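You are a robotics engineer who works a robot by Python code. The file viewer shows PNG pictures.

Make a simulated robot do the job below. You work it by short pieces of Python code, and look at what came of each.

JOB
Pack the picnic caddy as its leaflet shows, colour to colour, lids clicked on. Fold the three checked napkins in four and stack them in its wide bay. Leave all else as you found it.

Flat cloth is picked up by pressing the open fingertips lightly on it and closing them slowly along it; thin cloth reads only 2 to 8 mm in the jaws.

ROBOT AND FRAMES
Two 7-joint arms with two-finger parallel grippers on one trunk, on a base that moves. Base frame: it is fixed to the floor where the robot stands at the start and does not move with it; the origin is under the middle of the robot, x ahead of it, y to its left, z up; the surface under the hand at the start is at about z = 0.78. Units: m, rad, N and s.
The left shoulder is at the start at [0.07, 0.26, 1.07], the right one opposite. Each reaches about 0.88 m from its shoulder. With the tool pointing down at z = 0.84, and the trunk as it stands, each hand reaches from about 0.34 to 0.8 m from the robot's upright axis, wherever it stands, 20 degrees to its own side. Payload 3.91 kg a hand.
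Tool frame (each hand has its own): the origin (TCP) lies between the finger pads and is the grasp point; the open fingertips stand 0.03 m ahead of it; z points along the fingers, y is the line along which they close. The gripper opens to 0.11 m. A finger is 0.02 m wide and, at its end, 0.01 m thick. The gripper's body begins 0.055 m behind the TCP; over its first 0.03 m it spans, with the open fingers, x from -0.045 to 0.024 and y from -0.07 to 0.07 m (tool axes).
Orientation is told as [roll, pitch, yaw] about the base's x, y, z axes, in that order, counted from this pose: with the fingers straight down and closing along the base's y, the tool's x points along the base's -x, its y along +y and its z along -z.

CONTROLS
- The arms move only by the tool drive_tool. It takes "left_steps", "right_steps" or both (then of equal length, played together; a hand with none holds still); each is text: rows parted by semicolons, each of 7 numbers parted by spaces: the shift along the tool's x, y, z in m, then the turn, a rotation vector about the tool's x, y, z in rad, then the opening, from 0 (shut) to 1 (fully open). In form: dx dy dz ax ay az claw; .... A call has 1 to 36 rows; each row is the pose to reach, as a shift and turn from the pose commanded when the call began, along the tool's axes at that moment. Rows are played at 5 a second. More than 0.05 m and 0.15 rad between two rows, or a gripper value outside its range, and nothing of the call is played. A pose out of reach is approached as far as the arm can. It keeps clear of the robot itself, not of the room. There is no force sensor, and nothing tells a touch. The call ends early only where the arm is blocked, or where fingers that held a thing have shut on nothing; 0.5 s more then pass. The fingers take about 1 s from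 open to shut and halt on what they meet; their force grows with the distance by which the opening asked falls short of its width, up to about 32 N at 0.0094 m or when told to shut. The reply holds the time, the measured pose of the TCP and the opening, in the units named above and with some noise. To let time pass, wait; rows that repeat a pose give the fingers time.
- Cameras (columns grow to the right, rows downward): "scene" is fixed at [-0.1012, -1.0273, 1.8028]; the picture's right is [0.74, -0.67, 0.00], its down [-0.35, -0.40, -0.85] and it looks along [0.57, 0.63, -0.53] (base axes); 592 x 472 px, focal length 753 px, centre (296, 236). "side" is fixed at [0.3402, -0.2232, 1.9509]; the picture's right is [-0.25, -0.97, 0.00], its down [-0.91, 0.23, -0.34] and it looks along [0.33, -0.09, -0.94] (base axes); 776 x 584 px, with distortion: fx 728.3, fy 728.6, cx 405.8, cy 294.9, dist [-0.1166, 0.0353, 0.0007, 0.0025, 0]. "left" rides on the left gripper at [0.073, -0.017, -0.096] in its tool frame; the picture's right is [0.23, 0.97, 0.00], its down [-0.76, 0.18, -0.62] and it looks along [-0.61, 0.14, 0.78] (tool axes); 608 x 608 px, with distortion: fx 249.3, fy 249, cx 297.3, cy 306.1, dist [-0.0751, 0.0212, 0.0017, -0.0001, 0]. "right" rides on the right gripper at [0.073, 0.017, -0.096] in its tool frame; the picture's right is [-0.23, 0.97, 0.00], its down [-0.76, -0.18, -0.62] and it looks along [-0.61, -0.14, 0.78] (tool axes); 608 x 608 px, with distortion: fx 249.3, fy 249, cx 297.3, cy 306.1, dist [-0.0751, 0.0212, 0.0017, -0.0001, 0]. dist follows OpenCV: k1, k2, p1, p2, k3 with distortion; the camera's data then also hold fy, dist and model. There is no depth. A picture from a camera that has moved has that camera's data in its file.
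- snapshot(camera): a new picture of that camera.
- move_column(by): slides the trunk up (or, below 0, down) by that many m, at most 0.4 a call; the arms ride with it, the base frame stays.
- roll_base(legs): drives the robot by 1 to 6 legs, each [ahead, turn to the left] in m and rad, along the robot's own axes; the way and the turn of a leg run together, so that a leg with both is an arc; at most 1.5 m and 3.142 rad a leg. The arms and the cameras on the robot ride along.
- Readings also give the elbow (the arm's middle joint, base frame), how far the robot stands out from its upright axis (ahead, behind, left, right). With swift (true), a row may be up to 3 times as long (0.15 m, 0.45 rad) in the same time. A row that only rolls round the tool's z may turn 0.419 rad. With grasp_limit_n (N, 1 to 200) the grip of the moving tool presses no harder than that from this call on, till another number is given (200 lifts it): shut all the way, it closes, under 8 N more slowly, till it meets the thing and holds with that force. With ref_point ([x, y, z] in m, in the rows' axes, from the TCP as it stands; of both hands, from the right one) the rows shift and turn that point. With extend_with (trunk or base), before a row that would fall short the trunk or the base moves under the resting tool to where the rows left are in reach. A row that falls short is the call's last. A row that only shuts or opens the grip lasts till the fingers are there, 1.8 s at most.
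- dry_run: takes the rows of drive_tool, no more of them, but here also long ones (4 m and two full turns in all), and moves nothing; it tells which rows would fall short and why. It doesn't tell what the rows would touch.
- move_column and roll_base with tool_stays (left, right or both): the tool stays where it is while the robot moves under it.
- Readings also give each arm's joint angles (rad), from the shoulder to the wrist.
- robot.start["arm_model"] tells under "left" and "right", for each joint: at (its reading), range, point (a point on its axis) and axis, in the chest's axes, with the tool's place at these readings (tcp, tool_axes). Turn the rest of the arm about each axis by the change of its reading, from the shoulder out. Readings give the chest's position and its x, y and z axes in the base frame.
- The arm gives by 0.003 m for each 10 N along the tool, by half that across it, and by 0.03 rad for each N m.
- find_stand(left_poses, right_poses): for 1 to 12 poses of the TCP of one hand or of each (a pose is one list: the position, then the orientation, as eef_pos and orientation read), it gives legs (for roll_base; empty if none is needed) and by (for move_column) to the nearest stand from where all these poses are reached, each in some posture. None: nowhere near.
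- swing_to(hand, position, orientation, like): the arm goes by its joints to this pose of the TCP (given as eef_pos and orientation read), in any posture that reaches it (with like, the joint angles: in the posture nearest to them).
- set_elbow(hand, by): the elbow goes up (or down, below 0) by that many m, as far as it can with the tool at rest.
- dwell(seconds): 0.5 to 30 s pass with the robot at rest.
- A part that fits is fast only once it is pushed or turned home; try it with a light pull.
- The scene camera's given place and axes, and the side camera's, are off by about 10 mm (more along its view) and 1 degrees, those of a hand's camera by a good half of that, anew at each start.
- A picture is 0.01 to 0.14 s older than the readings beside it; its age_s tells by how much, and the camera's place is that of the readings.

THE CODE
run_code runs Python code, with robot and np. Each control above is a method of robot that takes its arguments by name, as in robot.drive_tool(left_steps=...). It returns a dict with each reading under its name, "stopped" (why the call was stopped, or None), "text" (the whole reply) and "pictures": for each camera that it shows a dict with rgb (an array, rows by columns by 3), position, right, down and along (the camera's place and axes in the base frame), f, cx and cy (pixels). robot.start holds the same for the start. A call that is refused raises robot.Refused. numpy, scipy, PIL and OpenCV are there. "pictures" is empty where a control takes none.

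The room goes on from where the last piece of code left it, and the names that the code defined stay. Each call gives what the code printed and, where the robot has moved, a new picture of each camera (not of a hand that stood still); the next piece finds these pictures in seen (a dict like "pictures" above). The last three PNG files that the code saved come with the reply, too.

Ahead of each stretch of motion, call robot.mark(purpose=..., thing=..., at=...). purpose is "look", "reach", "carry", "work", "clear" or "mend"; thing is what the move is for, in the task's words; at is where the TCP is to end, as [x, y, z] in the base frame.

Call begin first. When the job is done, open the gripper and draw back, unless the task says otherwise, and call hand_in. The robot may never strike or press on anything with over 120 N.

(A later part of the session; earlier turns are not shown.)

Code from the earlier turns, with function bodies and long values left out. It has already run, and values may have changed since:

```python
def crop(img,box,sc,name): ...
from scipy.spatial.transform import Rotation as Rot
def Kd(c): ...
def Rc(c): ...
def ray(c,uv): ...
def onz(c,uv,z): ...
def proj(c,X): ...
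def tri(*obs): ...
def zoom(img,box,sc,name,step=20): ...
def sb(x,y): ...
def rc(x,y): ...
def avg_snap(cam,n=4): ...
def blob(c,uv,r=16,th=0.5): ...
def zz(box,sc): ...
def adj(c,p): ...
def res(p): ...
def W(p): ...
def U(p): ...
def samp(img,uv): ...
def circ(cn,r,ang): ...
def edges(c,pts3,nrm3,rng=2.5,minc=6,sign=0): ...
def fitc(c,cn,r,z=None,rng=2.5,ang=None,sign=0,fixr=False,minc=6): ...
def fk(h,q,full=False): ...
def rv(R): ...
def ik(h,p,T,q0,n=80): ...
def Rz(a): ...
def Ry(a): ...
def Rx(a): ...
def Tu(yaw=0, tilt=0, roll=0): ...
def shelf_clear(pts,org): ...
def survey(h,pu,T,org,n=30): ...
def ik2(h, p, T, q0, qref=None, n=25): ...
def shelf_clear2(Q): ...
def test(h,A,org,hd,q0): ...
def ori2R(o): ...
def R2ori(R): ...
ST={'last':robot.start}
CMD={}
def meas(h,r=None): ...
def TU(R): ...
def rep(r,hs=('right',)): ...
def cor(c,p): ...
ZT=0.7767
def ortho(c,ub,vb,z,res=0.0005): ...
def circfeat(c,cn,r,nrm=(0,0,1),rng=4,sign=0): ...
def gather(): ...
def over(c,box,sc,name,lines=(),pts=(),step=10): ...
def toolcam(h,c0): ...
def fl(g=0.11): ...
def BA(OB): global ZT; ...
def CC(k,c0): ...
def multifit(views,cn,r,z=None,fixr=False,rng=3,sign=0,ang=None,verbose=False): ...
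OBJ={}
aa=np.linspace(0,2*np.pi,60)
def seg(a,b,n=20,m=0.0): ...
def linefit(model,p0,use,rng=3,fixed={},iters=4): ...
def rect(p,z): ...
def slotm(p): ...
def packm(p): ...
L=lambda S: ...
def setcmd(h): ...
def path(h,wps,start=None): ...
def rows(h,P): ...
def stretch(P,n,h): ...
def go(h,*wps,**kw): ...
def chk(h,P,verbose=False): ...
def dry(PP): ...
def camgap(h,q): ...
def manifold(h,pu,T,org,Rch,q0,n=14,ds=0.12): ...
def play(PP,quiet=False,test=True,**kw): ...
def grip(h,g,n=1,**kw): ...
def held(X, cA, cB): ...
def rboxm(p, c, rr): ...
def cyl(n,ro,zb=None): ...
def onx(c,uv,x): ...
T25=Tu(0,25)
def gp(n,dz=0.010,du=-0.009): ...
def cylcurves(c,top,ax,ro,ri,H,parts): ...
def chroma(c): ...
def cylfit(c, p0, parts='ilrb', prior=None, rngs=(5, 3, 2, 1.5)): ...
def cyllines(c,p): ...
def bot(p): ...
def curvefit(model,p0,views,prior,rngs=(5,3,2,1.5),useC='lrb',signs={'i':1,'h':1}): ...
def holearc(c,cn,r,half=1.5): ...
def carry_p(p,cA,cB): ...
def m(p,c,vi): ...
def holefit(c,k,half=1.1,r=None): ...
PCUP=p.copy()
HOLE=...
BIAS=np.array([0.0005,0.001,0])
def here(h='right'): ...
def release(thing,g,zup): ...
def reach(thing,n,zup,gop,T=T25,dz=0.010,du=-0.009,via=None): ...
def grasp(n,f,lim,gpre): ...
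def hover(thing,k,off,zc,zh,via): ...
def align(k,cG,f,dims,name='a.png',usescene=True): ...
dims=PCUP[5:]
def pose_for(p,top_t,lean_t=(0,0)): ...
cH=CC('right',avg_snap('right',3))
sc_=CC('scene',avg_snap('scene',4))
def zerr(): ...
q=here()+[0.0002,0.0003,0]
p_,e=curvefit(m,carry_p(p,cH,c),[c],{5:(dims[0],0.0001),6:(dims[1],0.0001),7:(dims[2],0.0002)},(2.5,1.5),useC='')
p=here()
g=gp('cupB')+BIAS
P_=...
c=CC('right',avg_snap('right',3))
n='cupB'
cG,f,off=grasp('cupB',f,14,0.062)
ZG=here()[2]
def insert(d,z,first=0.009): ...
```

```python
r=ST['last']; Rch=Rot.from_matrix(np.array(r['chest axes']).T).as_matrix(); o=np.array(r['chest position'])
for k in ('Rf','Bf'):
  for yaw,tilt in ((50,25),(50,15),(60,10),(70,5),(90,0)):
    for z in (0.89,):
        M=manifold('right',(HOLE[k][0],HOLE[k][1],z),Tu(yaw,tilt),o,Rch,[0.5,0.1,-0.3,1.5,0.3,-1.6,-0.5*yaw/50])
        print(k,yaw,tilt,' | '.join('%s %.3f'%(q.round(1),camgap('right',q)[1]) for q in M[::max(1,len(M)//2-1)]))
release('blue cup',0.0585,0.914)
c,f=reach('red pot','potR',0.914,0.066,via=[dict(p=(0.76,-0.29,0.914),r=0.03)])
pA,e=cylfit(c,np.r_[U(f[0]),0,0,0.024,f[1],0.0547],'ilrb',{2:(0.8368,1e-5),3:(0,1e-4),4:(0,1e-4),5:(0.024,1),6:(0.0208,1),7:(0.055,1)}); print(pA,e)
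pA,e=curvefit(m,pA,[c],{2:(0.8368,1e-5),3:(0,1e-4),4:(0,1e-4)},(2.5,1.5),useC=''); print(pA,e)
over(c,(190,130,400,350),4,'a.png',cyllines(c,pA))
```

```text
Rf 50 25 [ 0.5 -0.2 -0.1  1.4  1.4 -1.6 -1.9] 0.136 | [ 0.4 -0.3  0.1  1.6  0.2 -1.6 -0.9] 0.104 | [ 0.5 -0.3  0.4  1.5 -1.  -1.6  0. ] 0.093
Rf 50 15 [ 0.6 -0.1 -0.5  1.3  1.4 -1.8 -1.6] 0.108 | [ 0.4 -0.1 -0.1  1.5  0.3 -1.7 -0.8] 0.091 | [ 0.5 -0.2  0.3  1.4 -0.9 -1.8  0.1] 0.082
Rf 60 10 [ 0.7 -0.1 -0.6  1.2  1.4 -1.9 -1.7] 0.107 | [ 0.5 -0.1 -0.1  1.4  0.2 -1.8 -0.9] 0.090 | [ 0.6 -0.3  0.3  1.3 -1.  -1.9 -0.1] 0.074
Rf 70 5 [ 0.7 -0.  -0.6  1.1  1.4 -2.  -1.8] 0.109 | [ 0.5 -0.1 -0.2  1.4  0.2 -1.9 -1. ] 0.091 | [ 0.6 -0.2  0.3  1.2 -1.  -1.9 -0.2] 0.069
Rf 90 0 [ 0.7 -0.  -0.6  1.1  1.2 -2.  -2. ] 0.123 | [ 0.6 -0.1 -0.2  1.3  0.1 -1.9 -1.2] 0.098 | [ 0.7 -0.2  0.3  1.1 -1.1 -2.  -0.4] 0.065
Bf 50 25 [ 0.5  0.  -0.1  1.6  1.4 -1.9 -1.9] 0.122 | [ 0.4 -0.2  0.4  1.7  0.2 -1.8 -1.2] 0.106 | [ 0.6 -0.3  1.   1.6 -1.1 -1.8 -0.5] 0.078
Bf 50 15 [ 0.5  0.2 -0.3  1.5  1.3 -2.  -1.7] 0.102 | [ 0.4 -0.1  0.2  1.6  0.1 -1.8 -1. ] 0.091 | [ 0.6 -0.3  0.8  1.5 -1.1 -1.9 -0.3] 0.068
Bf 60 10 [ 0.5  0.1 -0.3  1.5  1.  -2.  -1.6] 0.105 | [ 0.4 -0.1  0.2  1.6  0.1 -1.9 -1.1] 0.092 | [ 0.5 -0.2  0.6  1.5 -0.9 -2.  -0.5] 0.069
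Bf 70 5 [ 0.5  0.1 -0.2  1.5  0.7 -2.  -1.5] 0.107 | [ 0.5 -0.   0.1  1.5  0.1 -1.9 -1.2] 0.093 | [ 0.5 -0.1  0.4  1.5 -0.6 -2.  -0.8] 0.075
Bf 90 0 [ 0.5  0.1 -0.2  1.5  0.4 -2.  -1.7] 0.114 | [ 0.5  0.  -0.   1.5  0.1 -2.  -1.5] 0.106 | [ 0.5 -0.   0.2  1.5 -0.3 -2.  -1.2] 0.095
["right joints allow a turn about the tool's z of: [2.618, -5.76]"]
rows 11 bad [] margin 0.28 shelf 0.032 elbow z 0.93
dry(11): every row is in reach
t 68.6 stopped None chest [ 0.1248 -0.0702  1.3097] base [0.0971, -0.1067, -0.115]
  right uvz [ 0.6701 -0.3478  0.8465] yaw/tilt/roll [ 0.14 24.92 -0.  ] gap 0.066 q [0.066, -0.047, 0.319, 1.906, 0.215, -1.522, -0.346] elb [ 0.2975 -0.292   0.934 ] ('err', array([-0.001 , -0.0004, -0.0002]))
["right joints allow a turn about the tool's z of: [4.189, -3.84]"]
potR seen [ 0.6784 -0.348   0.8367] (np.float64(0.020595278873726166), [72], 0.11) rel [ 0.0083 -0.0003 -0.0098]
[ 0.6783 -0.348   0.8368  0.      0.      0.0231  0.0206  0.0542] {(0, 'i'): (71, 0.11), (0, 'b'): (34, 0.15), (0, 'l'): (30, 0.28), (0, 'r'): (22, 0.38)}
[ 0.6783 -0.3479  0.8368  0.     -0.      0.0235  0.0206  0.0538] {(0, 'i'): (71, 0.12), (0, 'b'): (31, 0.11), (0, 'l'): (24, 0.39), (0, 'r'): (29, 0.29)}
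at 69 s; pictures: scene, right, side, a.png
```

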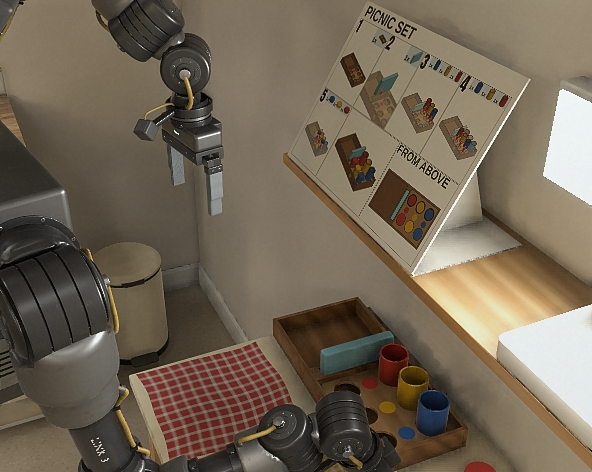

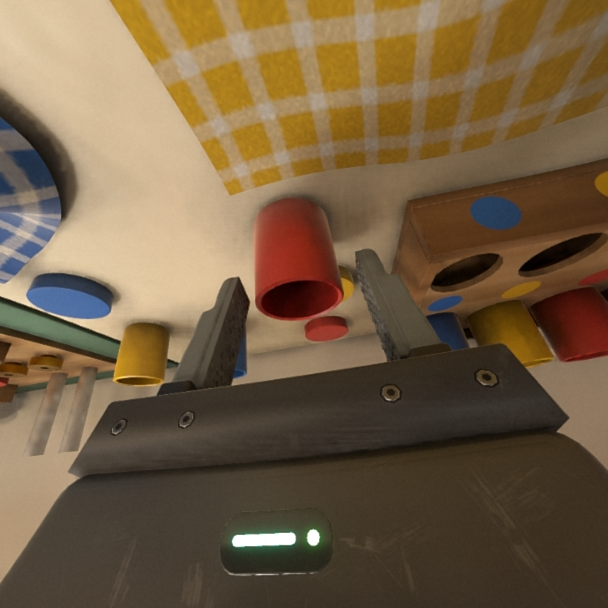

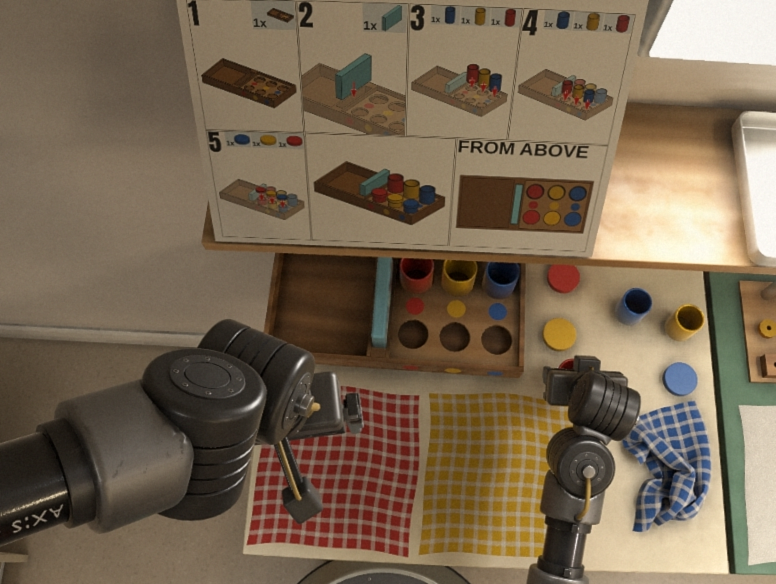

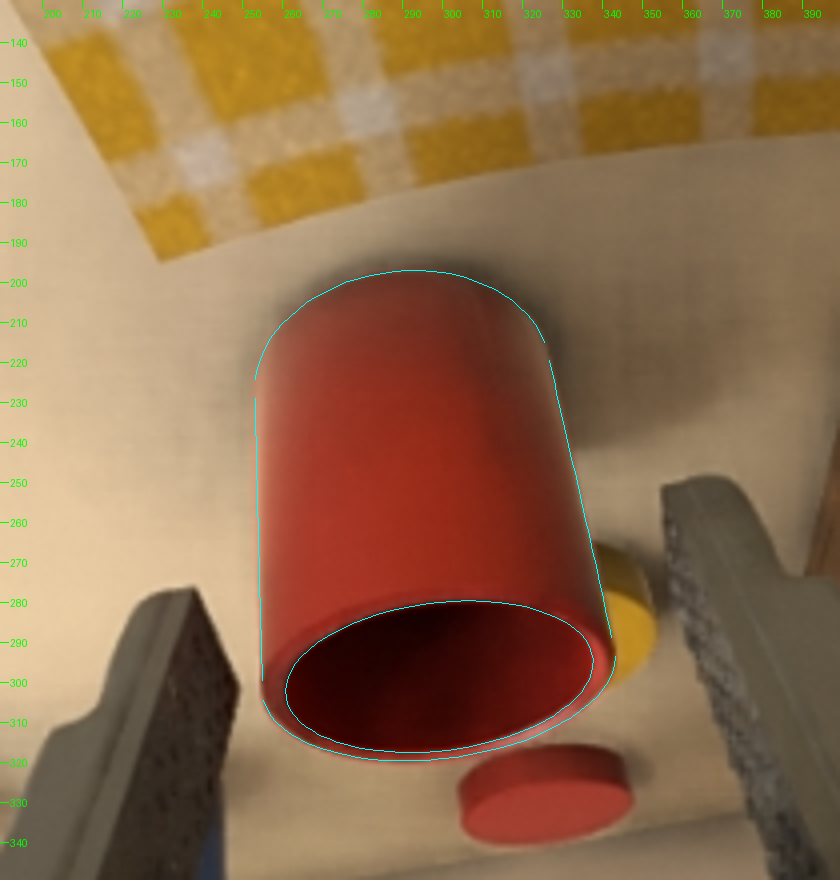

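```python
def hover2(thing,k,off,zc,zh,via,yaw,tilt=25):
    g=here(); o2=Rz(np.radians(yaw))@off; tg=np.array([HOLE[k][0]-o2[0]+0.0005,HOLE[k][1]-o2[1]+0.0007,zh]); T=Tu(yaw,tilt)
    P_=path('right',[dict(p=(g[0],g[1],zc-0.012),r=0.02,v=0.02)]+[dict(p=(a,b,zc),T=Tu(yaw*s,tilt),r=0.04) for a,b,s in via]+[dict(p=(tg[0],tg[1],zc),T=T,r=0.008),dict(p=tg,v=0.015)])
    chk('right',P_); robot.mark(purpose='carry',thing=thing,at=W([tg[0],tg[1],g[2]+0.008]).tolist()); play({'right':P_})
cG,f,off=grasp('potR',f,14,0.056); ZG=here()[2]
DP=np.array([0.0237,0.0206,0.0542])
hover2('red pot','Rf',off,ZG+0.055,ZG+0.0345,[(0.69,-0.29,0.25)],50)
d=align('Rf',cG,f,DP,usescene=False)
sc_=CC('scene',avg_snap('scene',3)); zoom(sc_['rgb'],(300,330,400,420),8,'b.png',10)
```

```text
["right joints allow a turn about the tool's z of: [4.189, -3.84]"]
gap 0.0469
held [ 0.6797 -0.3473  0.8367] (np.float64(0.02075215505430249), [72], 0.11) off [ 0.0098  0.0003 -0.0103]
rows 12 bad [] margin 0.15 shelf 0.055 elbow z 0.93
dry(12): right hand would fall short: row 11, 12 (row 11: the arm would meet the robot's body; short by 0.009 m and 0.035 rad; another posture of the arm reaches the last pose; with extend_with the robot looks for a place from which the rows are in reach)
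Traceback (most recent call last):
  File "code44", line 8, in <module>
    hover2('red pot','Rf',off,ZG+0.055,ZG+0.0345,[(0.69,-0.29,0.25)],50)
    ~~~~~~^^^^^^^^^^^^^^^^^^^^^^^^^^^^^^^^^^^^^^^^^^^^^^^^^^^^^^^^^^^^^^
  File "code44", line 5, in hover2
    chk('right',P_); robot.mark(purpose='carry',thing=thing,at=W([tg[0],tg[1],g[2]+0.008]).tolist()); play({'right':P_})
                                                                                                      ~~~~^^^^^^^^^^^^^^
  File "code25", line 3, in play
    if test and not dry(PP): raise RuntimeError('not in reach')
                             ^^^^^^^^^^^^^^^^^^^^^^^^^^^^^^^^^^
RuntimeError: not in reach
at 70 s; pictures: scene, right, side
```

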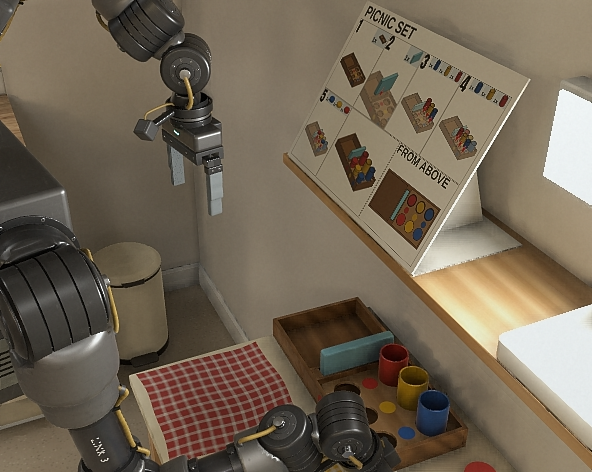

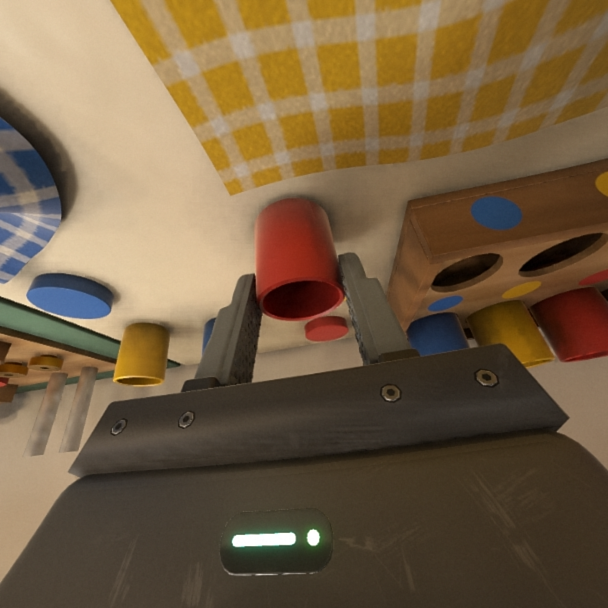

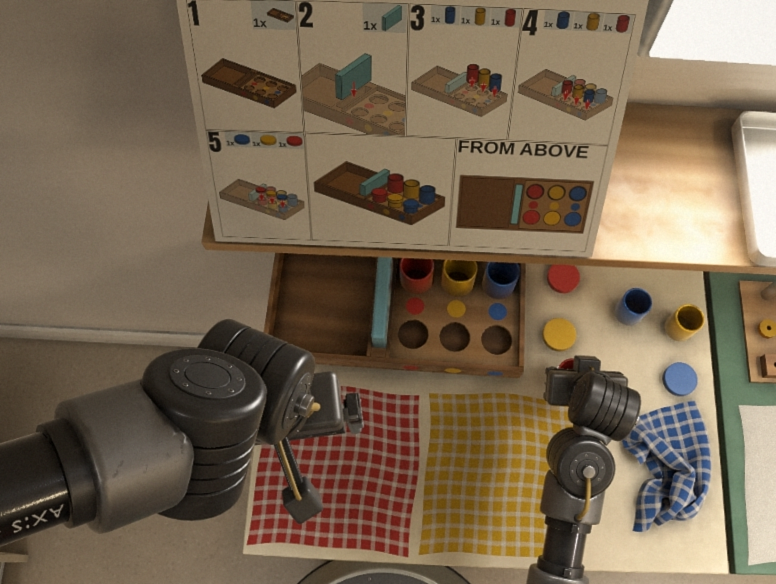

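```python
def hpath(k,off,zc,zh,via,yaw,tilt=25):
    g=here(); o2=Rz(np.radians(yaw))@off; tg=np.array([HOLE[k][0]-o2[0]+0.0005,HOLE[k][1]-o2[1]+0.0007,zh]); T=Tu(yaw,tilt)
    return path('right',[dict(p=(g[0],g[1],zc-0.012),r=0.02,v=0.02)]+[dict(p=(a,b,zc),T=Tu(yaw*s,tilt),r=0.04) for a,b,s in via]+[dict(p=(tg[0],tg[1],zc),T=T,r=0.008),dict(p=tg,v=0.015)])
for yaw in (0,35,42,-50,-65):
    for via in ([(0.69,-0.29,0.0)],[(0.69,-0.29,0.0),(0.725,-0.13,0.1)]):
        print(yaw,len(via),end=' '); dry({'right':hpath('Rf',off,ZG+0.055,ZG+0.008,via,yaw)})
sd2=CC('side',avg_snap('side',3))
vs=[(sd2,[(0,.1,.8),3,(2,.1,.8)]),(sc_ if False else CC('scene',avg_snap('scene',3)),[2,8,3,11])]
mm=lambda p:sum([rboxm(p,c,0.004) for c,_ in vs],[])
use=[(c,[(i+12*k) if not isinstance(i,tuple) else (i[0]+12*k,)+i[1:] for i in ids]) for k,(c,ids) in enumerate(vs)]
print(linefit(mm,[0.783,-0.0417,-0.007,0.1496,0.0218,0.8715,0.7865],use,rng=2,fixed={3:(0.1496,1e-5),4:(0.0218,1e-5),6:(0.7865,1e-5)}))
```

```text
0 1 dry(12): every row is in reach
0 2 dry(12): every row is in reach
35 1 dry(13): right hand would fall short: row 11, 12, 13 (row 11: the arm would meet the robot's body; short by 0.007 m and 0.0 rad; another posture of the arm reaches the last pose; with extend_with the robot looks for a place from which the rows are in reach)
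35 2 dry(16): every row is in reach
42 1 dry(14): right hand would fall short: row 12, 13, 14 (row 12: the arm would meet the robot's body; short by 0.014 m and 0.0 rad; another posture of the arm reaches the last pose; with extend_with the robot looks for a place from which the rows are in reach)
42 2 dry(17): right hand would fall short: row 14, 15, 16, 17 (row 14: the arm would meet the robot's body; short by 0.004 m and 0.052 rad; another posture of the arm reaches the last pose; with extend_with the robot looks for a place from which the rows are in reach)
-50 1 dry(15): every row is in reach
-50 2 dry(18): every row is in reach
-65 1 dry(17): every row is in reach
-65 2 dry(20): every row is in reach
(array([ 0.7844, -0.0418,  0.0035,  0.1496,  0.0218,  0.8709,  0.7865]), 0.17)
at 70 s; pictures: scene, side
```

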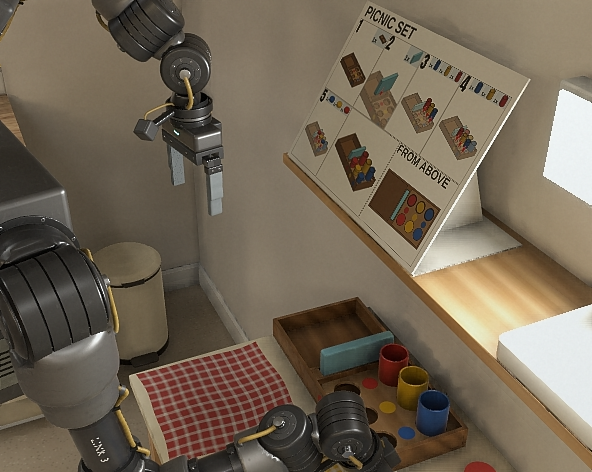

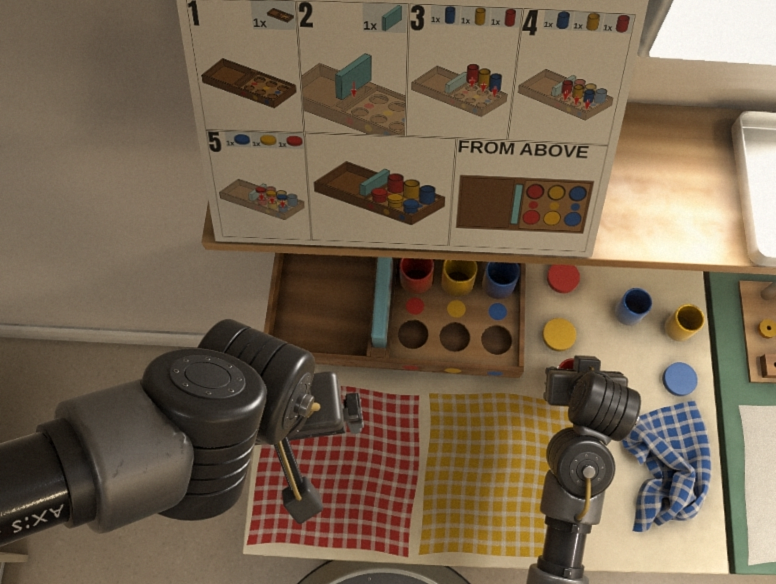

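```python
DP=np.array([0.0236,0.0207,0.0542])
hover2('red pot','Rf',off,ZG+0.055,ZG+0.0345,[(0.69,-0.29,0)],0)
d=align('Rf',cG,f,DP,usescene=True)
sc_=CC('scene',avg_snap('scene',3)); zoom(sc_['rgb'],(300,330,400,420),8,'b.png',10)
```

```text
rows 11 bad [] margin 0.32 shelf 0.068 elbow z 0.93
dry(11): every row is in reach
t 72.8 stopped None chest [ 0.1246 -0.0707  1.3097] base [0.0971, -0.1067, -0.115]
  right uvz [ 0.7268 -0.0949  0.8819] yaw/tilt/roll [ 0.03 24.92 -0.  ] gap 0.0469 q [0.421, 0.098, -0.574, 1.613, 0.222, -1.6, 0.538] elb [ 0.424  -0.2952  0.975 ] ('err', array([ 0.    , -0.0009,  0.0007]))
["right joints allow a turn about the tool's z of: [3.491, -4.887]"]
pred [ 0.7367 -0.0946  0.8715  0.0002  0.0004] fit [ 0.737  -0.0946  0.8714  0.0006  0.0024  0.0242  0.0208  0.0544] bottom [ 0.737  -0.0948  0.817 ] {(0, 'i'): (72, 0.08), (0, 'b'): (36, 0.14), (0, 'l'): (29, 0.1), (0, 'r'): (25, 0.11), (1, 'b'): (33, 0.25), (1, 'l'): (14, 0.22), (1, 'r'): (16, 0.14)}
hole [ 0.7361 -0.0941] {(0, 'h'): (40, 0.15)} corr [-0.0009  0.0007] by pred [-0.0006  0.0005]
at 73 s; pictures: scene, right, side, a.png, b.png
```

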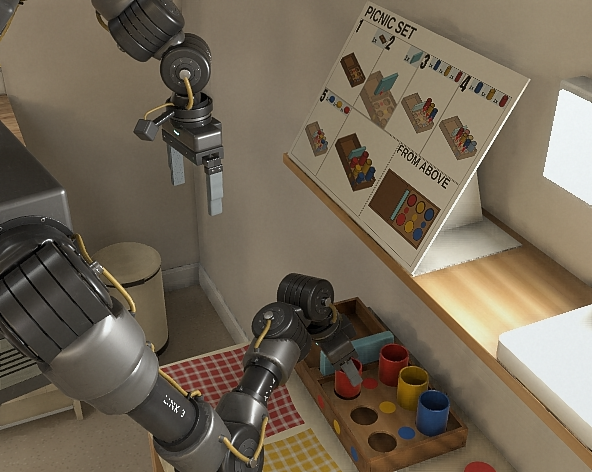

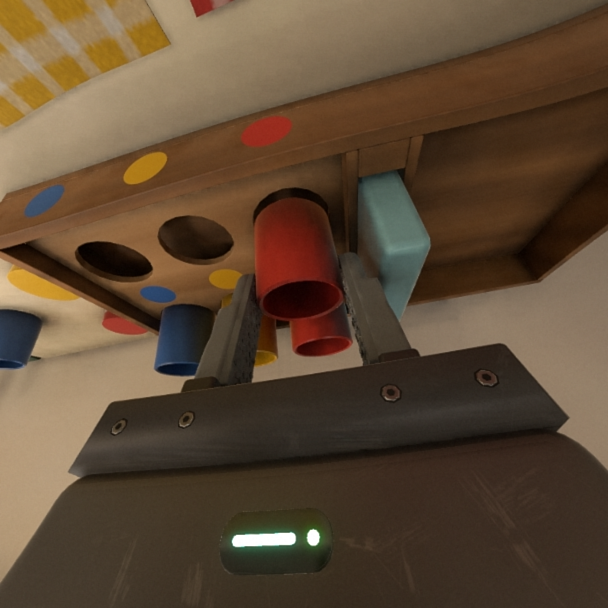

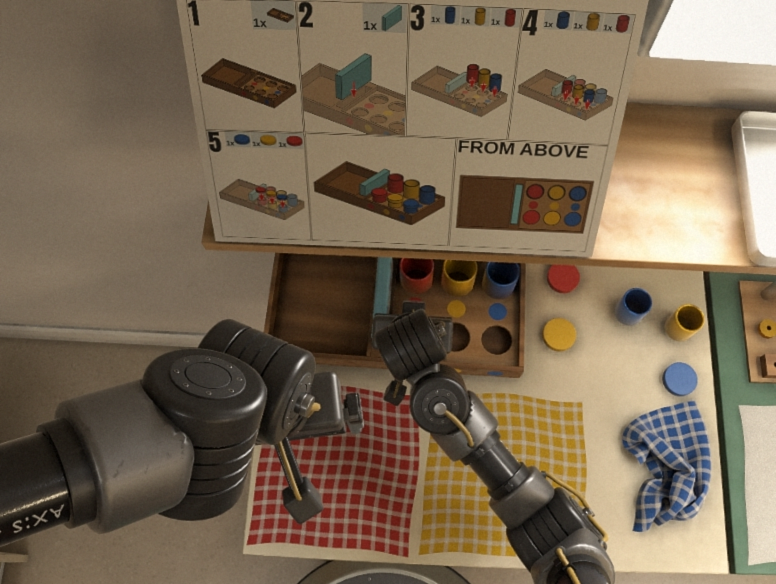

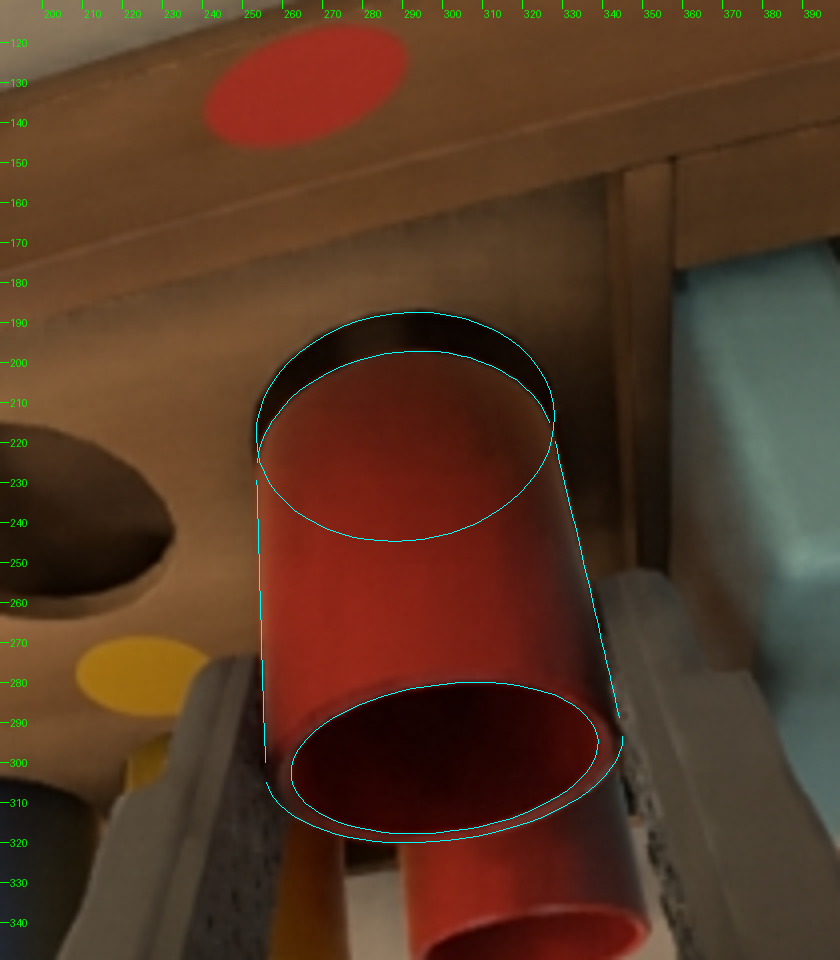

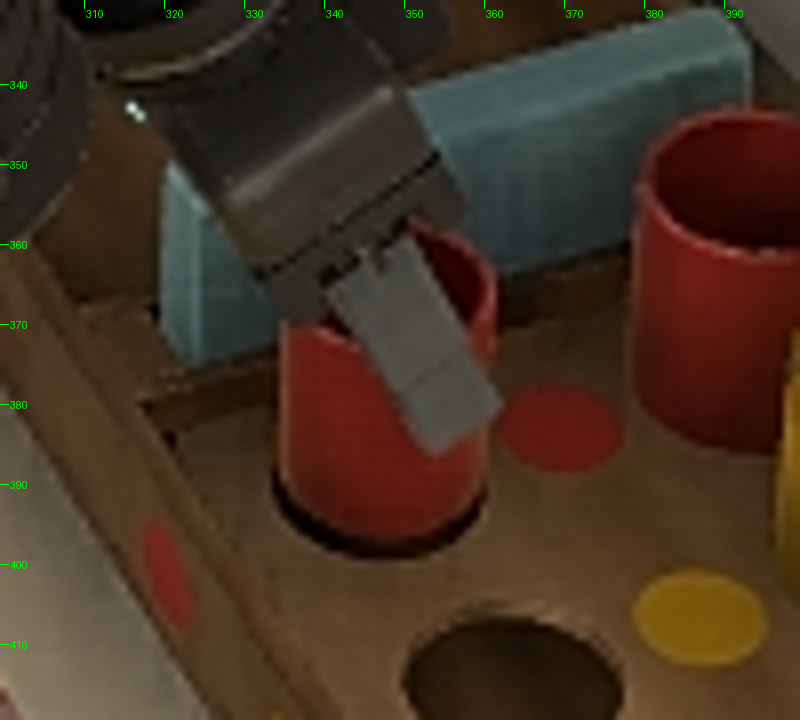

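```python
DP=np.array([0.0242,0.0208,0.0544])
insert([-0.0006,0.0006],ZG+0.0075,0.010)
def seated(k,z,r):
    c=CC('right',avg_snap('right',2)); f=multifit([c],W([*HOLE[k],z]),r,z=z,rng=4,sign=1); print('seated',U(f[0]),f[1:])
    assert np.linalg.norm(U(f[0])[:2]-HOLE[k])<0.0025
seated('Rf',0.8447,0.0208)
release('red pot',0.052,0.905)
c,f=reach('yellow pot','potY',0.898,0.066,via=[dict(p=(0.73,-0.30,0.90),r=0.04)])
cG,f,off=grasp('potY',f,14,0.056); ZG=here()[2]
hover2('yellow pot','Yf',off+[0.0002,-0.0004,0],ZG+0.055,ZG+0.0345,[(0.735,-0.48,0)],0)
d=align('Yf',cG,f,DP,usescene=True)
```

```text
dry(4): every row is in reach
t 73.9 stopped None chest [ 0.1246 -0.0704  1.3097] base [0.0971, -0.1067, -0.115]
  right uvz [ 0.7256 -0.0936  0.8719] yaw/tilt/roll [ 0.14 24.92 -0.  ] gap 0.0469 q [0.412, 0.096, -0.579, 1.593, 0.223, -1.574, 0.541] elb [ 0.4208 -0.2952  0.973 ] ('err', array([-0.0007, -0.0003,  0.0007]))
["right joints allow a turn about the tool's z of: [3.665, -5.061]"]
dry(3): every row is in reach
t 75.0 stopped None chest [ 0.1247 -0.0704  1.3097] base [0.0971, -0.1067, -0.115]
  right uvz [ 0.726  -0.0939  0.855 ] yaw/tilt/roll [ 0.03 24.92 -0.  ] gap 0.0469 q [0.398, 0.091, -0.578, 1.552, 0.223, -1.524, 0.541] elb [ 0.4161 -0.2936  0.971 ] ('err', array([-0.0003, -0.0005,  0.0008]))
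["right joints allow a turn about the tool's z of: [2.443, -6.283]"]
seated [ 0.7359 -0.094   0.8447] (np.float64(0.020806202734754788), [72], 0.16)
["right joints allow a turn about the tool's z of: [2.443, -6.283]"]
rows 17 bad [] margin 0.35 shelf 0.054 elbow z 0.95
dry(17): every row is in reach
t 80.0 stopped None chest [ 0.1248 -0.0705  1.3097] base [0.0971, -0.1067, -0.115]
  right uvz [ 0.7734 -0.5413  0.8457] yaw/tilt/roll [-0.2  24.81  0.  ] gap 0.0639 q [0.478, 0.157, 0.857, 1.326, -0.038, -1.415, -0.639] elb [ 0.4467 -0.354   0.991 ] ('err', array([-0.0017, -0.0005, -0.0003]))
["right joints allow a turn about the tool's z of: [6.109, -4.538]"]
potY seen [ 0.7847 -0.5408  0.836 ] (np.float64(0.02112324106478451), [72], 0.14) rel [ 0.0114  0.0005 -0.0097]
["right joints allow a turn about the tool's z of: [6.109, -4.538]"]
gap 0.0467
held [ 0.7843 -0.5415  0.836 ] (np.float64(0.02096369409688145), [72], 0.15) off [ 0.0106 -0.0001 -0.0097]
rows 14 bad [] margin 0.35 shelf 0.060 elbow z 0.95
dry(14): every row is in reach
t 84.4 stopped None chest [ 0.1247 -0.0707  1.3097] base [0.0971, -0.1067, -0.115]
  right uvz [ 0.7249 -0.1623  0.8811] yaw/tilt/roll [-0.2  24.69 -0.  ] gap 0.0467 q [0.316, 0.134, -0.377, 1.723, 0.148, -1.607, 0.429] elb [ 0.3955 -0.3204  0.961 ] ('err', array([-0.0005, -0.0011,  0.0006]))
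["right joints allow a turn about the tool's z of: [3.491, -4.538]"]
pred [ 0.7356 -0.1621  0.8716  0.0005 -0.0003] fit [ 0.735  -0.1621  0.8719  0.0003 -0.002   0.0242  0.0208  0.0544] bottom [ 0.735  -0.162   0.8175] {(0, 'i'): (72, 0.13), (0, 'b'): (36, 0.11), (0, 'l'): (30, 0.15), (0, 'r'): (23, 0.1), (1, 'b'): (35, 0.14), (1, 'l'): (10, 0.3), (1, 'r'): (16, 0.12)}
hole [ 0.7351 -0.1608] {(0, 'h'): (40, 0.12)} corr [0.0001 0.0011] by pred [-0.0004  0.0013]
at 84 s; pictures: scene, right, side, a.png
```

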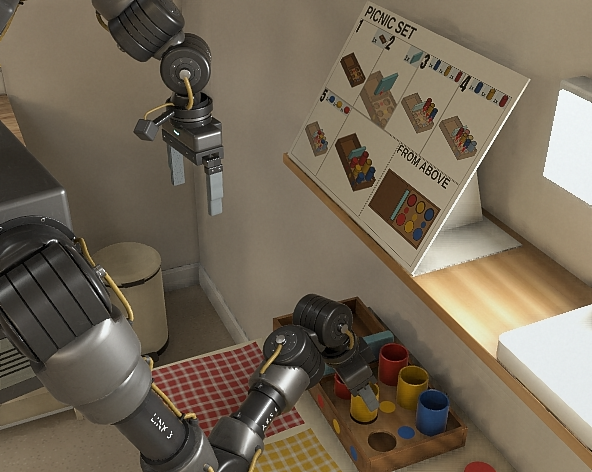

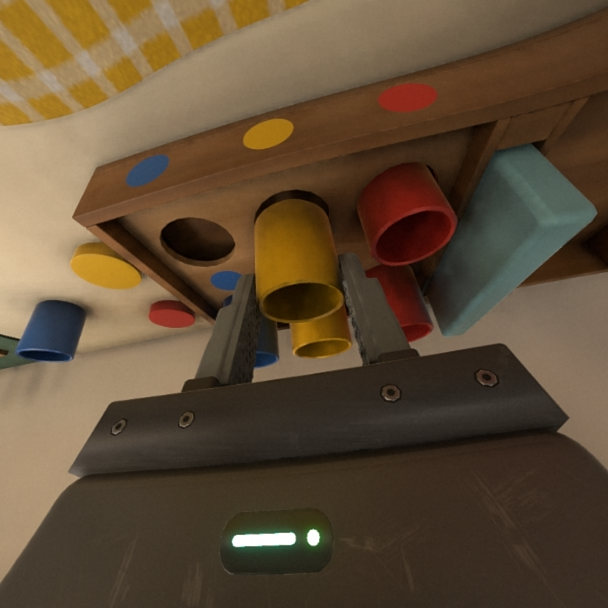

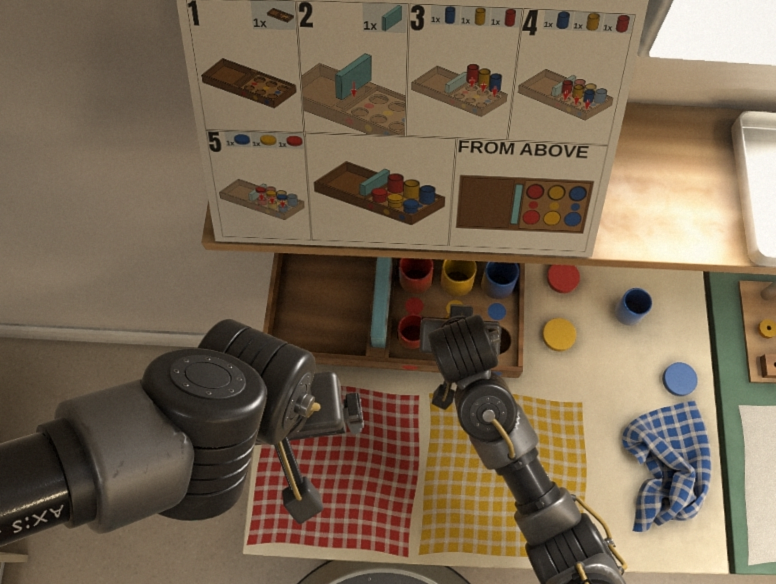

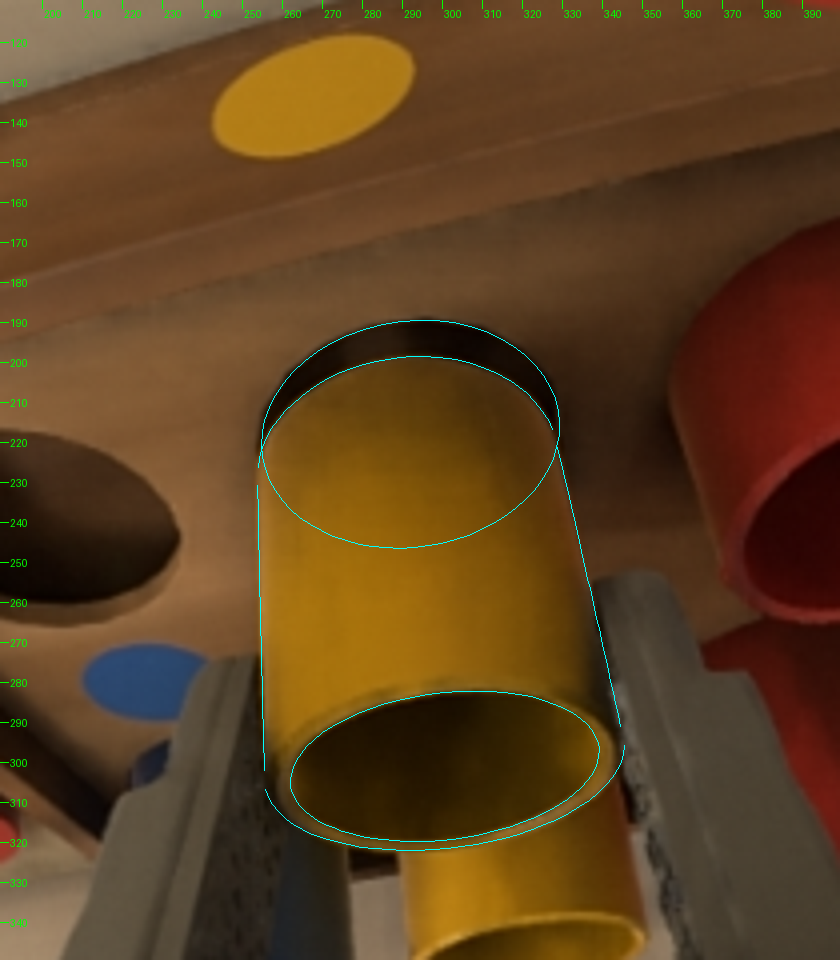

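```python
for k in HOLE: HOLE[k]=(HOLE[k][0]-0.0002,HOLE[k][1]+0.0012)
insert([0.0003,0.0011],ZG+0.0078,0.010)
seated('Yf',0.8447,0.0208)
release('yellow pot',0.054,0.895)
c,f=reach('blue pot','potB',0.892,0.066,via=[dict(p=(0.735,-0.32,0.893),r=0.04)])
cG,f,off=grasp('potB',f,14,0.056); ZG=here()[2]
hover2('blue pot','Bf',off+[0.0,-0.0003,0],ZG+0.055,ZG+0.0345,[(0.745,-0.38,0)],0)
d=align('Bf',cG,f,DP,usescene=True)
```

```text
dry(4): every row is in reach
t 85.5 stopped None chest [ 0.1249 -0.0705  1.3097] base [0.0971, -0.1067, -0.115]
  right uvz [ 0.7254 -0.1608  0.8709] yaw/tilt/roll [-0.2  24.69 -0.  ] gap 0.0467 q [0.311, 0.133, -0.382, 1.696, 0.148, -1.576, 0.433] elb [ 0.3933 -0.3201  0.96  ] ('err', array([-0.0004, -0.0008,  0.0004]))
["right joints allow a turn about the tool's z of: [3.665, -4.712]"]
dry(3): every row is in reach
t 86.5 stopped None chest [ 0.1247 -0.0704  1.3097] base [0.0971, -0.1067, -0.115]
  right uvz [ 0.7253 -0.1609  0.854 ] yaw/tilt/roll [-0.2  24.69 -0.  ] gap 0.0467 q [0.297, 0.129, -0.384, 1.658, 0.15, -1.525, 0.435] elb [ 0.3879 -0.3198  0.958 ] ('err', array([-0.0004, -0.0008,  0.0002]))
["right joints allow a turn about the tool's z of: [2.793, -6.109]"]
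seated [ 0.7354 -0.1608  0.8447] (np.float64(0.020861079933694345), [69], 0.17)
["right joints allow a turn about the tool's z of: [2.793, -6.109]"]
rows 13 bad [] margin 0.37 shelf 0.057 elbow z 0.95
dry(13): every row is in reach
t 90.8 stopped None chest [ 0.1246 -0.0704  1.3097] base [0.0971, -0.1067, -0.115]
  right uvz [ 0.796  -0.4561  0.8466] yaw/tilt/roll [-0.2  24.69  0.17] gap 0.0648 q [0.436, 0.103, 0.63, 1.379, -0.056, -1.401, -0.389] elb [ 0.4347 -0.3306  0.981 ] ('err', array([-0.0015, -0.0011, -0.0003]))
["right joints allow a turn about the tool's z of: [5.934, -4.712]"]
potB seen [ 0.8058 -0.4552  0.8369] (np.float64(0.02077393475310273), [71], 0.09) rel [ 0.0098  0.0009 -0.0097]
["right joints allow a turn about the tool's z of: [5.934, -4.712]"]
gap 0.0467
held [ 0.8056 -0.4561  0.8369] (np.float64(0.020667594431959396), [70], 0.1) off [ 0.0092  0.0002 -0.0096]
rows 10 bad [] margin 0.35 shelf 0.055 elbow z 0.95
dry(10): every row is in reach
t 94.7 stopped None chest [ 0.1246 -0.0706  1.3097] base [0.0971, -0.1067, -0.115]
  right uvz [ 0.7251 -0.2287  0.8817] yaw/tilt/roll [-0.2  24.69  0.17] gap 0.0467 q [0.236, 0.112, -0.131, 1.791, 0.086, -1.6, 0.251] elb [ 0.3683 -0.3242  0.951 ] ('err', array([-0.0012, -0.0005,  0.0003]))
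["right joints allow a turn about the tool's z of: [3.665, -4.363]"]
pred [ 0.7341 -0.2284  0.8721 -0.     -0.0001] fit [ 0.7351 -0.2285  0.8716  0.0009  0.0007  0.0242  0.0208  0.0544] bottom [ 0.7351 -0.2286  0.8172] {(0, 'i'): (72, 0.09), (0, 'b'): (36, 0.15), (0, 'l'): (30, 0.13), (0, 'r'): (24, 0.13), (1, 'b'): (33, 0.07), (1, 'l'): (10, 0.31), (1, 'r'): (16, 0.15)}
hole [ 0.7348 -0.2284] {(0, 'h'): (40, 0.08)} corr [-0.0003  0.0002] by pred [0.0006 0.    ]
at 95 s; pictures: scene, right, side, a.png
```

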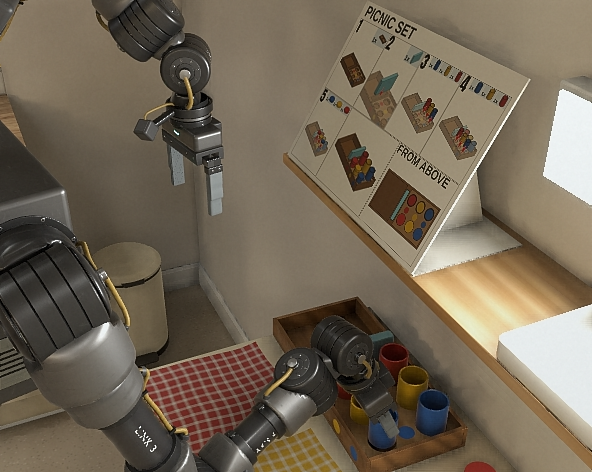

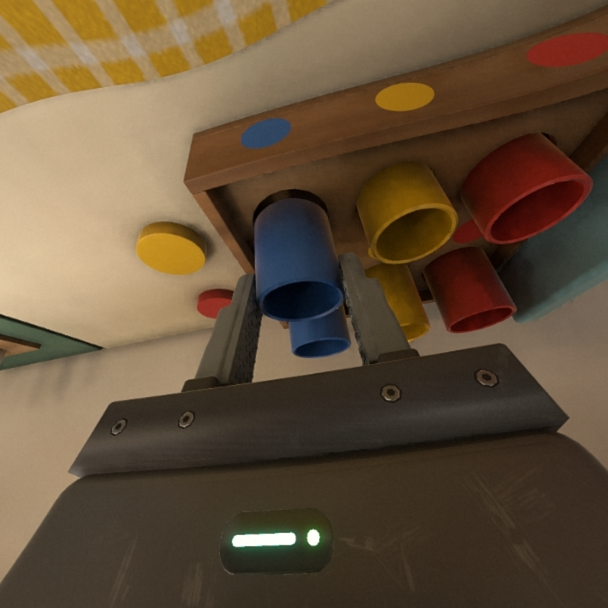

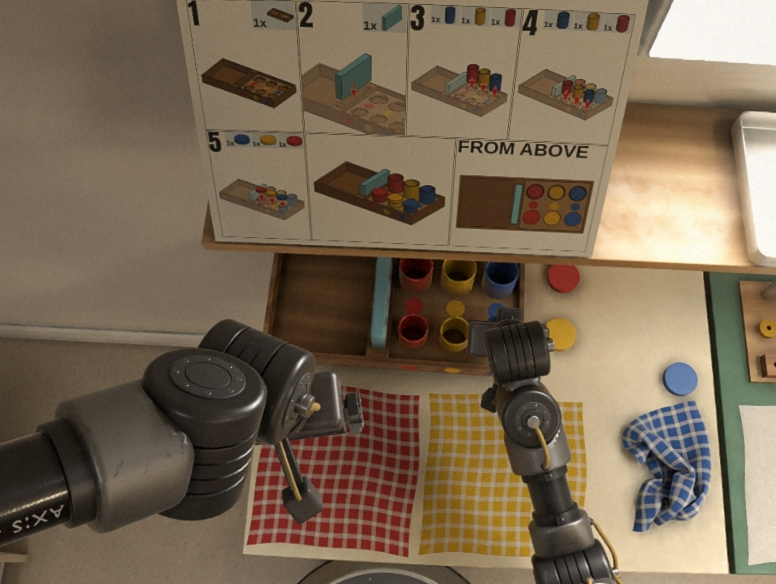

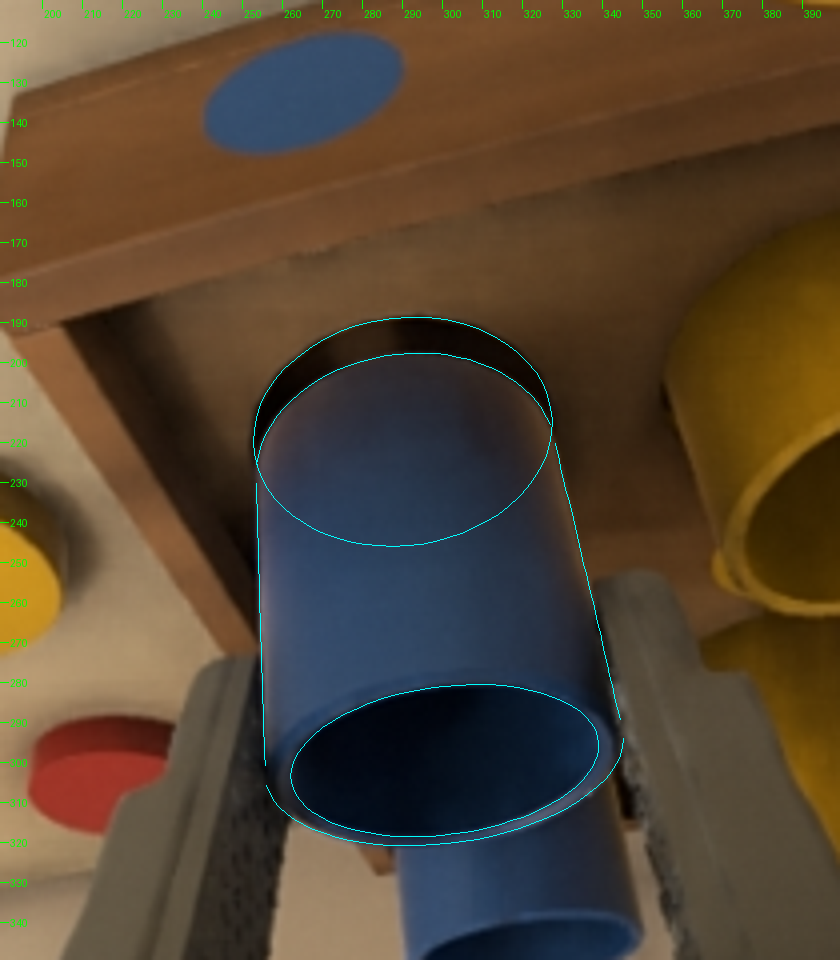

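```python
insert([0.0,0.0002],ZG+0.0075,0.010)
seated('Bf',0.8447,0.0208)
def lidpose(n,yaw,tilt):
    # TCP so that the fingertips' lowest corner is 1.5 mm over the table and the pads straddle the lid's middle
    t=np.radians(tilt); z=ZT+0.0015+0.03*np.cos(t)+0.01*np.sin(t); fwd=np.array([np.cos(np.radians(yaw)),np.sin(np.radians(yaw)),0])
    c=U(OBJ[n][0]); back=(z-(ZT+0.007))*np.tan(t)-0.001*(tilt>6)
    return np.r_[(c-back*fwd)[:2],z]
p=here()
for n,k,opts in (('lidB','Bf',[(0,0,5),(0,0,10),(0,0,14)]),('lidY','Yf',[(0,0,5),(0,0,10),(0,0,14)]),('lidR','Rf',[(0,60,12),(0,-60,12),(0,-60,8),(-20,-60,12)])):
    for y0,y1,tilt in opts:
        g=lidpose(n,y0,tilt)
        P_=path('right',[dict(p=(p[0],p[1],0.893),r=0.008,v=0.025),dict(p=(p[0],-0.31,0.89),T=Tu(0,(25+tilt)/2),r=0.03),dict(p=(g[0],g[1],0.86),T=Tu(y0,tilt),r=0.02),dict(p=g),dict(p=(g[0],g[1],0.86),r=0.02),dict(p=(0.74,-0.31,0.888),T=Tu(y0,tilt),r=0.03),dict(p=(HOLE[k][0]-0.005,HOLE[k][1],0.885),T=Tu(y1,tilt)),dict(p=(HOLE[k][0]-0.005,HOLE[k][1],0.855))])
        print(n,y0,y1,tilt,end=' '); dry({'right':P_})
```

```text
dry(4): every row is in reach
t 95.9 stopped None chest [ 0.1248 -0.0705  1.3097] base [0.0971, -0.1067, -0.115]
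  right uvz [ 0.7261 -0.229   0.8719] yaw/tilt/roll [-0.2  24.69  0.17] gap 0.0467 q [0.229, 0.11, -0.129, 1.766, 0.086, -1.571, 0.251] elb [ 0.3661 -0.3239  0.95  ] ('err', array([-0.0003, -0.001 ,  0.0005]))
["right joints allow a turn about the tool's z of: [3.84, -4.363]"]
dry(3): every row is in reach
t 96.9 stopped None chest [ 0.1248 -0.0705  1.3097] base [0.0971, -0.1067, -0.115]
  right uvz [ 0.7259 -0.2289  0.8545] yaw/tilt/roll [-0.2  24.69  0.17] gap 0.0467 q [0.216, 0.106, -0.131, 1.726, 0.086, -1.518, 0.251] elb [ 0.361  -0.3245  0.948 ] ('err', array([-0.0004, -0.0009,  0.0001]))
["right joints allow a turn about the tool's z of: [3.142, -5.411]"]
seated [ 0.7355 -0.2287  0.8447] (np.float64(0.02076846406638843), [71], 0.11)
lidB 0 0 5 dry(26): every row is in reach
lidB 0 0 10 dry(26): every row is in reach
lidB 0 0 14 dry(26): every row is in reach
lidY 0 0 5 dry(19): every row is in reach
lidY 0 0 10 dry(19): every row is in reach
lidY 0 0 14 dry(19): every row is in reach
lidR 0 60 12 dry(28): every row is in reach
lidR 0 -60 12 dry(28): every row is in reach
lidR 0 -60 8 dry(28): every row is in reach
lidR -20 -60 12 dry(25): every row is in reach
at 97 s; pictures: scene, right, side
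```

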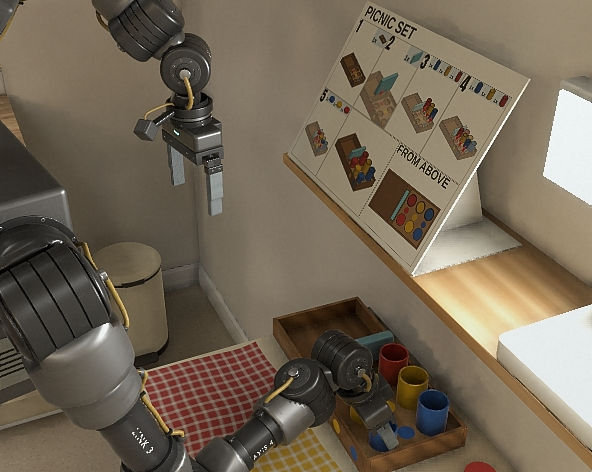

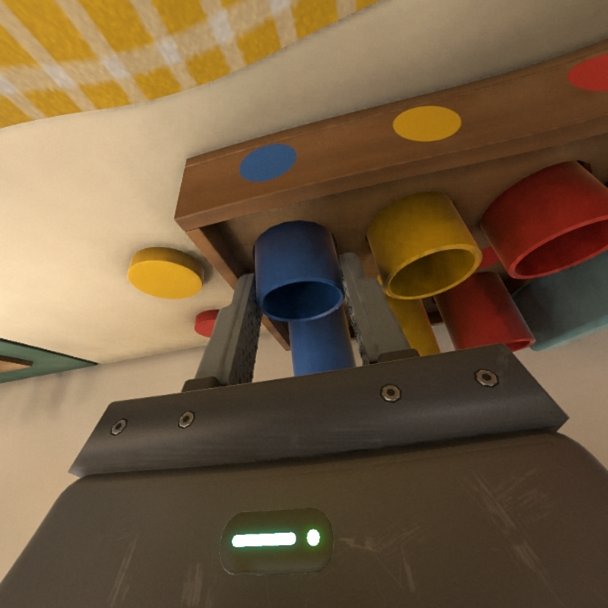

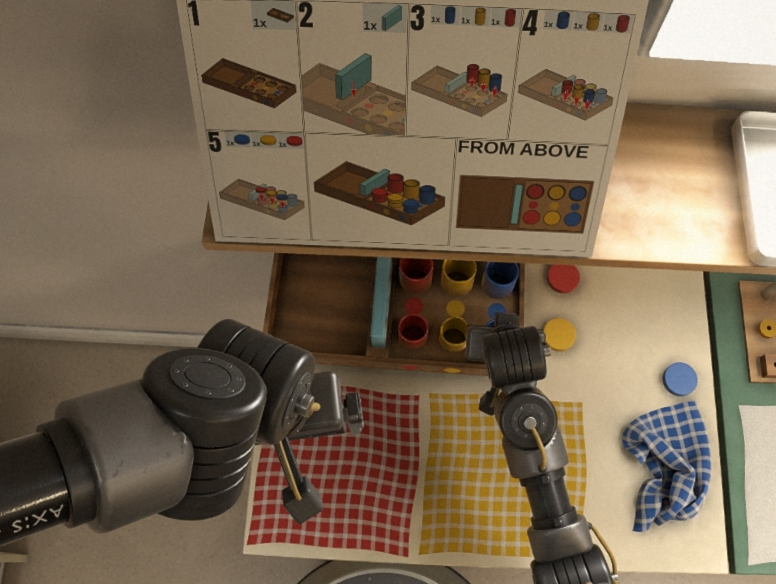

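```python
def reachlid(thing,n,yaw,tilt,zup,via):
    p=here(); g=lidpose(n,yaw,tilt)+[0.001,0.0007,0]
    robot.mark(purpose='reach',thing=thing,at=W(g).tolist())
    P_=path('right',[dict(p=(p[0],p[1],zup),r=0.008,v=0.025)]+via+[dict(p=(g[0],g[1],0.852),T=Tu(yaw,tilt),g=0.07,r=0.02),dict(p=g,v=0.015)])
    chk('right',P_); play({'right':P_})
    c=CC('right',avg_snap('right',3))
    f=multifit([c],*OBJ[n],z=OBJ[n][0][2],rng=4); print(n,'seen',U(f[0]),f[1:],'rel',U(f[0]-meas('right')[0]))
    return c,f
release('blue pot',0.055,0.893)
c,f=reachlid('blue lid','lidB',0,8,0.893,[dict(p=(0.722,-0.31,0.89),T=Tu(0,19),r=0.03)])
over(c,(190,170,400,350),5,'a.png',[circ(*f[:2],aa),circ(np.r_[f[0][:2],ZT],f[1],aa)])
```

```text
["right joints allow a turn about the tool's z of: [3.142, -5.411]"]
rows 13 bad [] margin 0.23 shelf 0.065 elbow z 0.95
dry(13): right hand would fall short: row 7, 8, 9, 10, 11 (row 7: the arm would meet the robot's body; short by 0.029 m and 0.017 rad; another posture of the arm reaches the last pose; with extend_with the robot looks for a place from which the rows are in reach)
Traceback (most recent call last):
  File "code50", line 11, in <module>
    c,f=reachlid('blue lid','lidB',0,8,0.893,[dict(p=(0.722,-0.31,0.89),T=Tu(0,19),r=0.03)])
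        ~~~~~~~~^^^^^^^^^^^^^^^^^^^^^^^^^^^^^^^^^^^^^^^^^^^^^^^^^^^^^^^^^^^^^^^^^^^^^^^^^^^^
  File "code50", line 6, in reachlid
    chk('right',P_); play({'right':P_})
                     ~~~~^^^^^^^^^^^^^^
  File "code25", line 3, in play
    if test and not dry(PP): raise RuntimeError('not in reach')
                             ^^^^^^^^^^^^^^^^^^^^^^^^^^^^^^^^^^
RuntimeError: not in reach
at 98 s; pictures: scene, right, side
```

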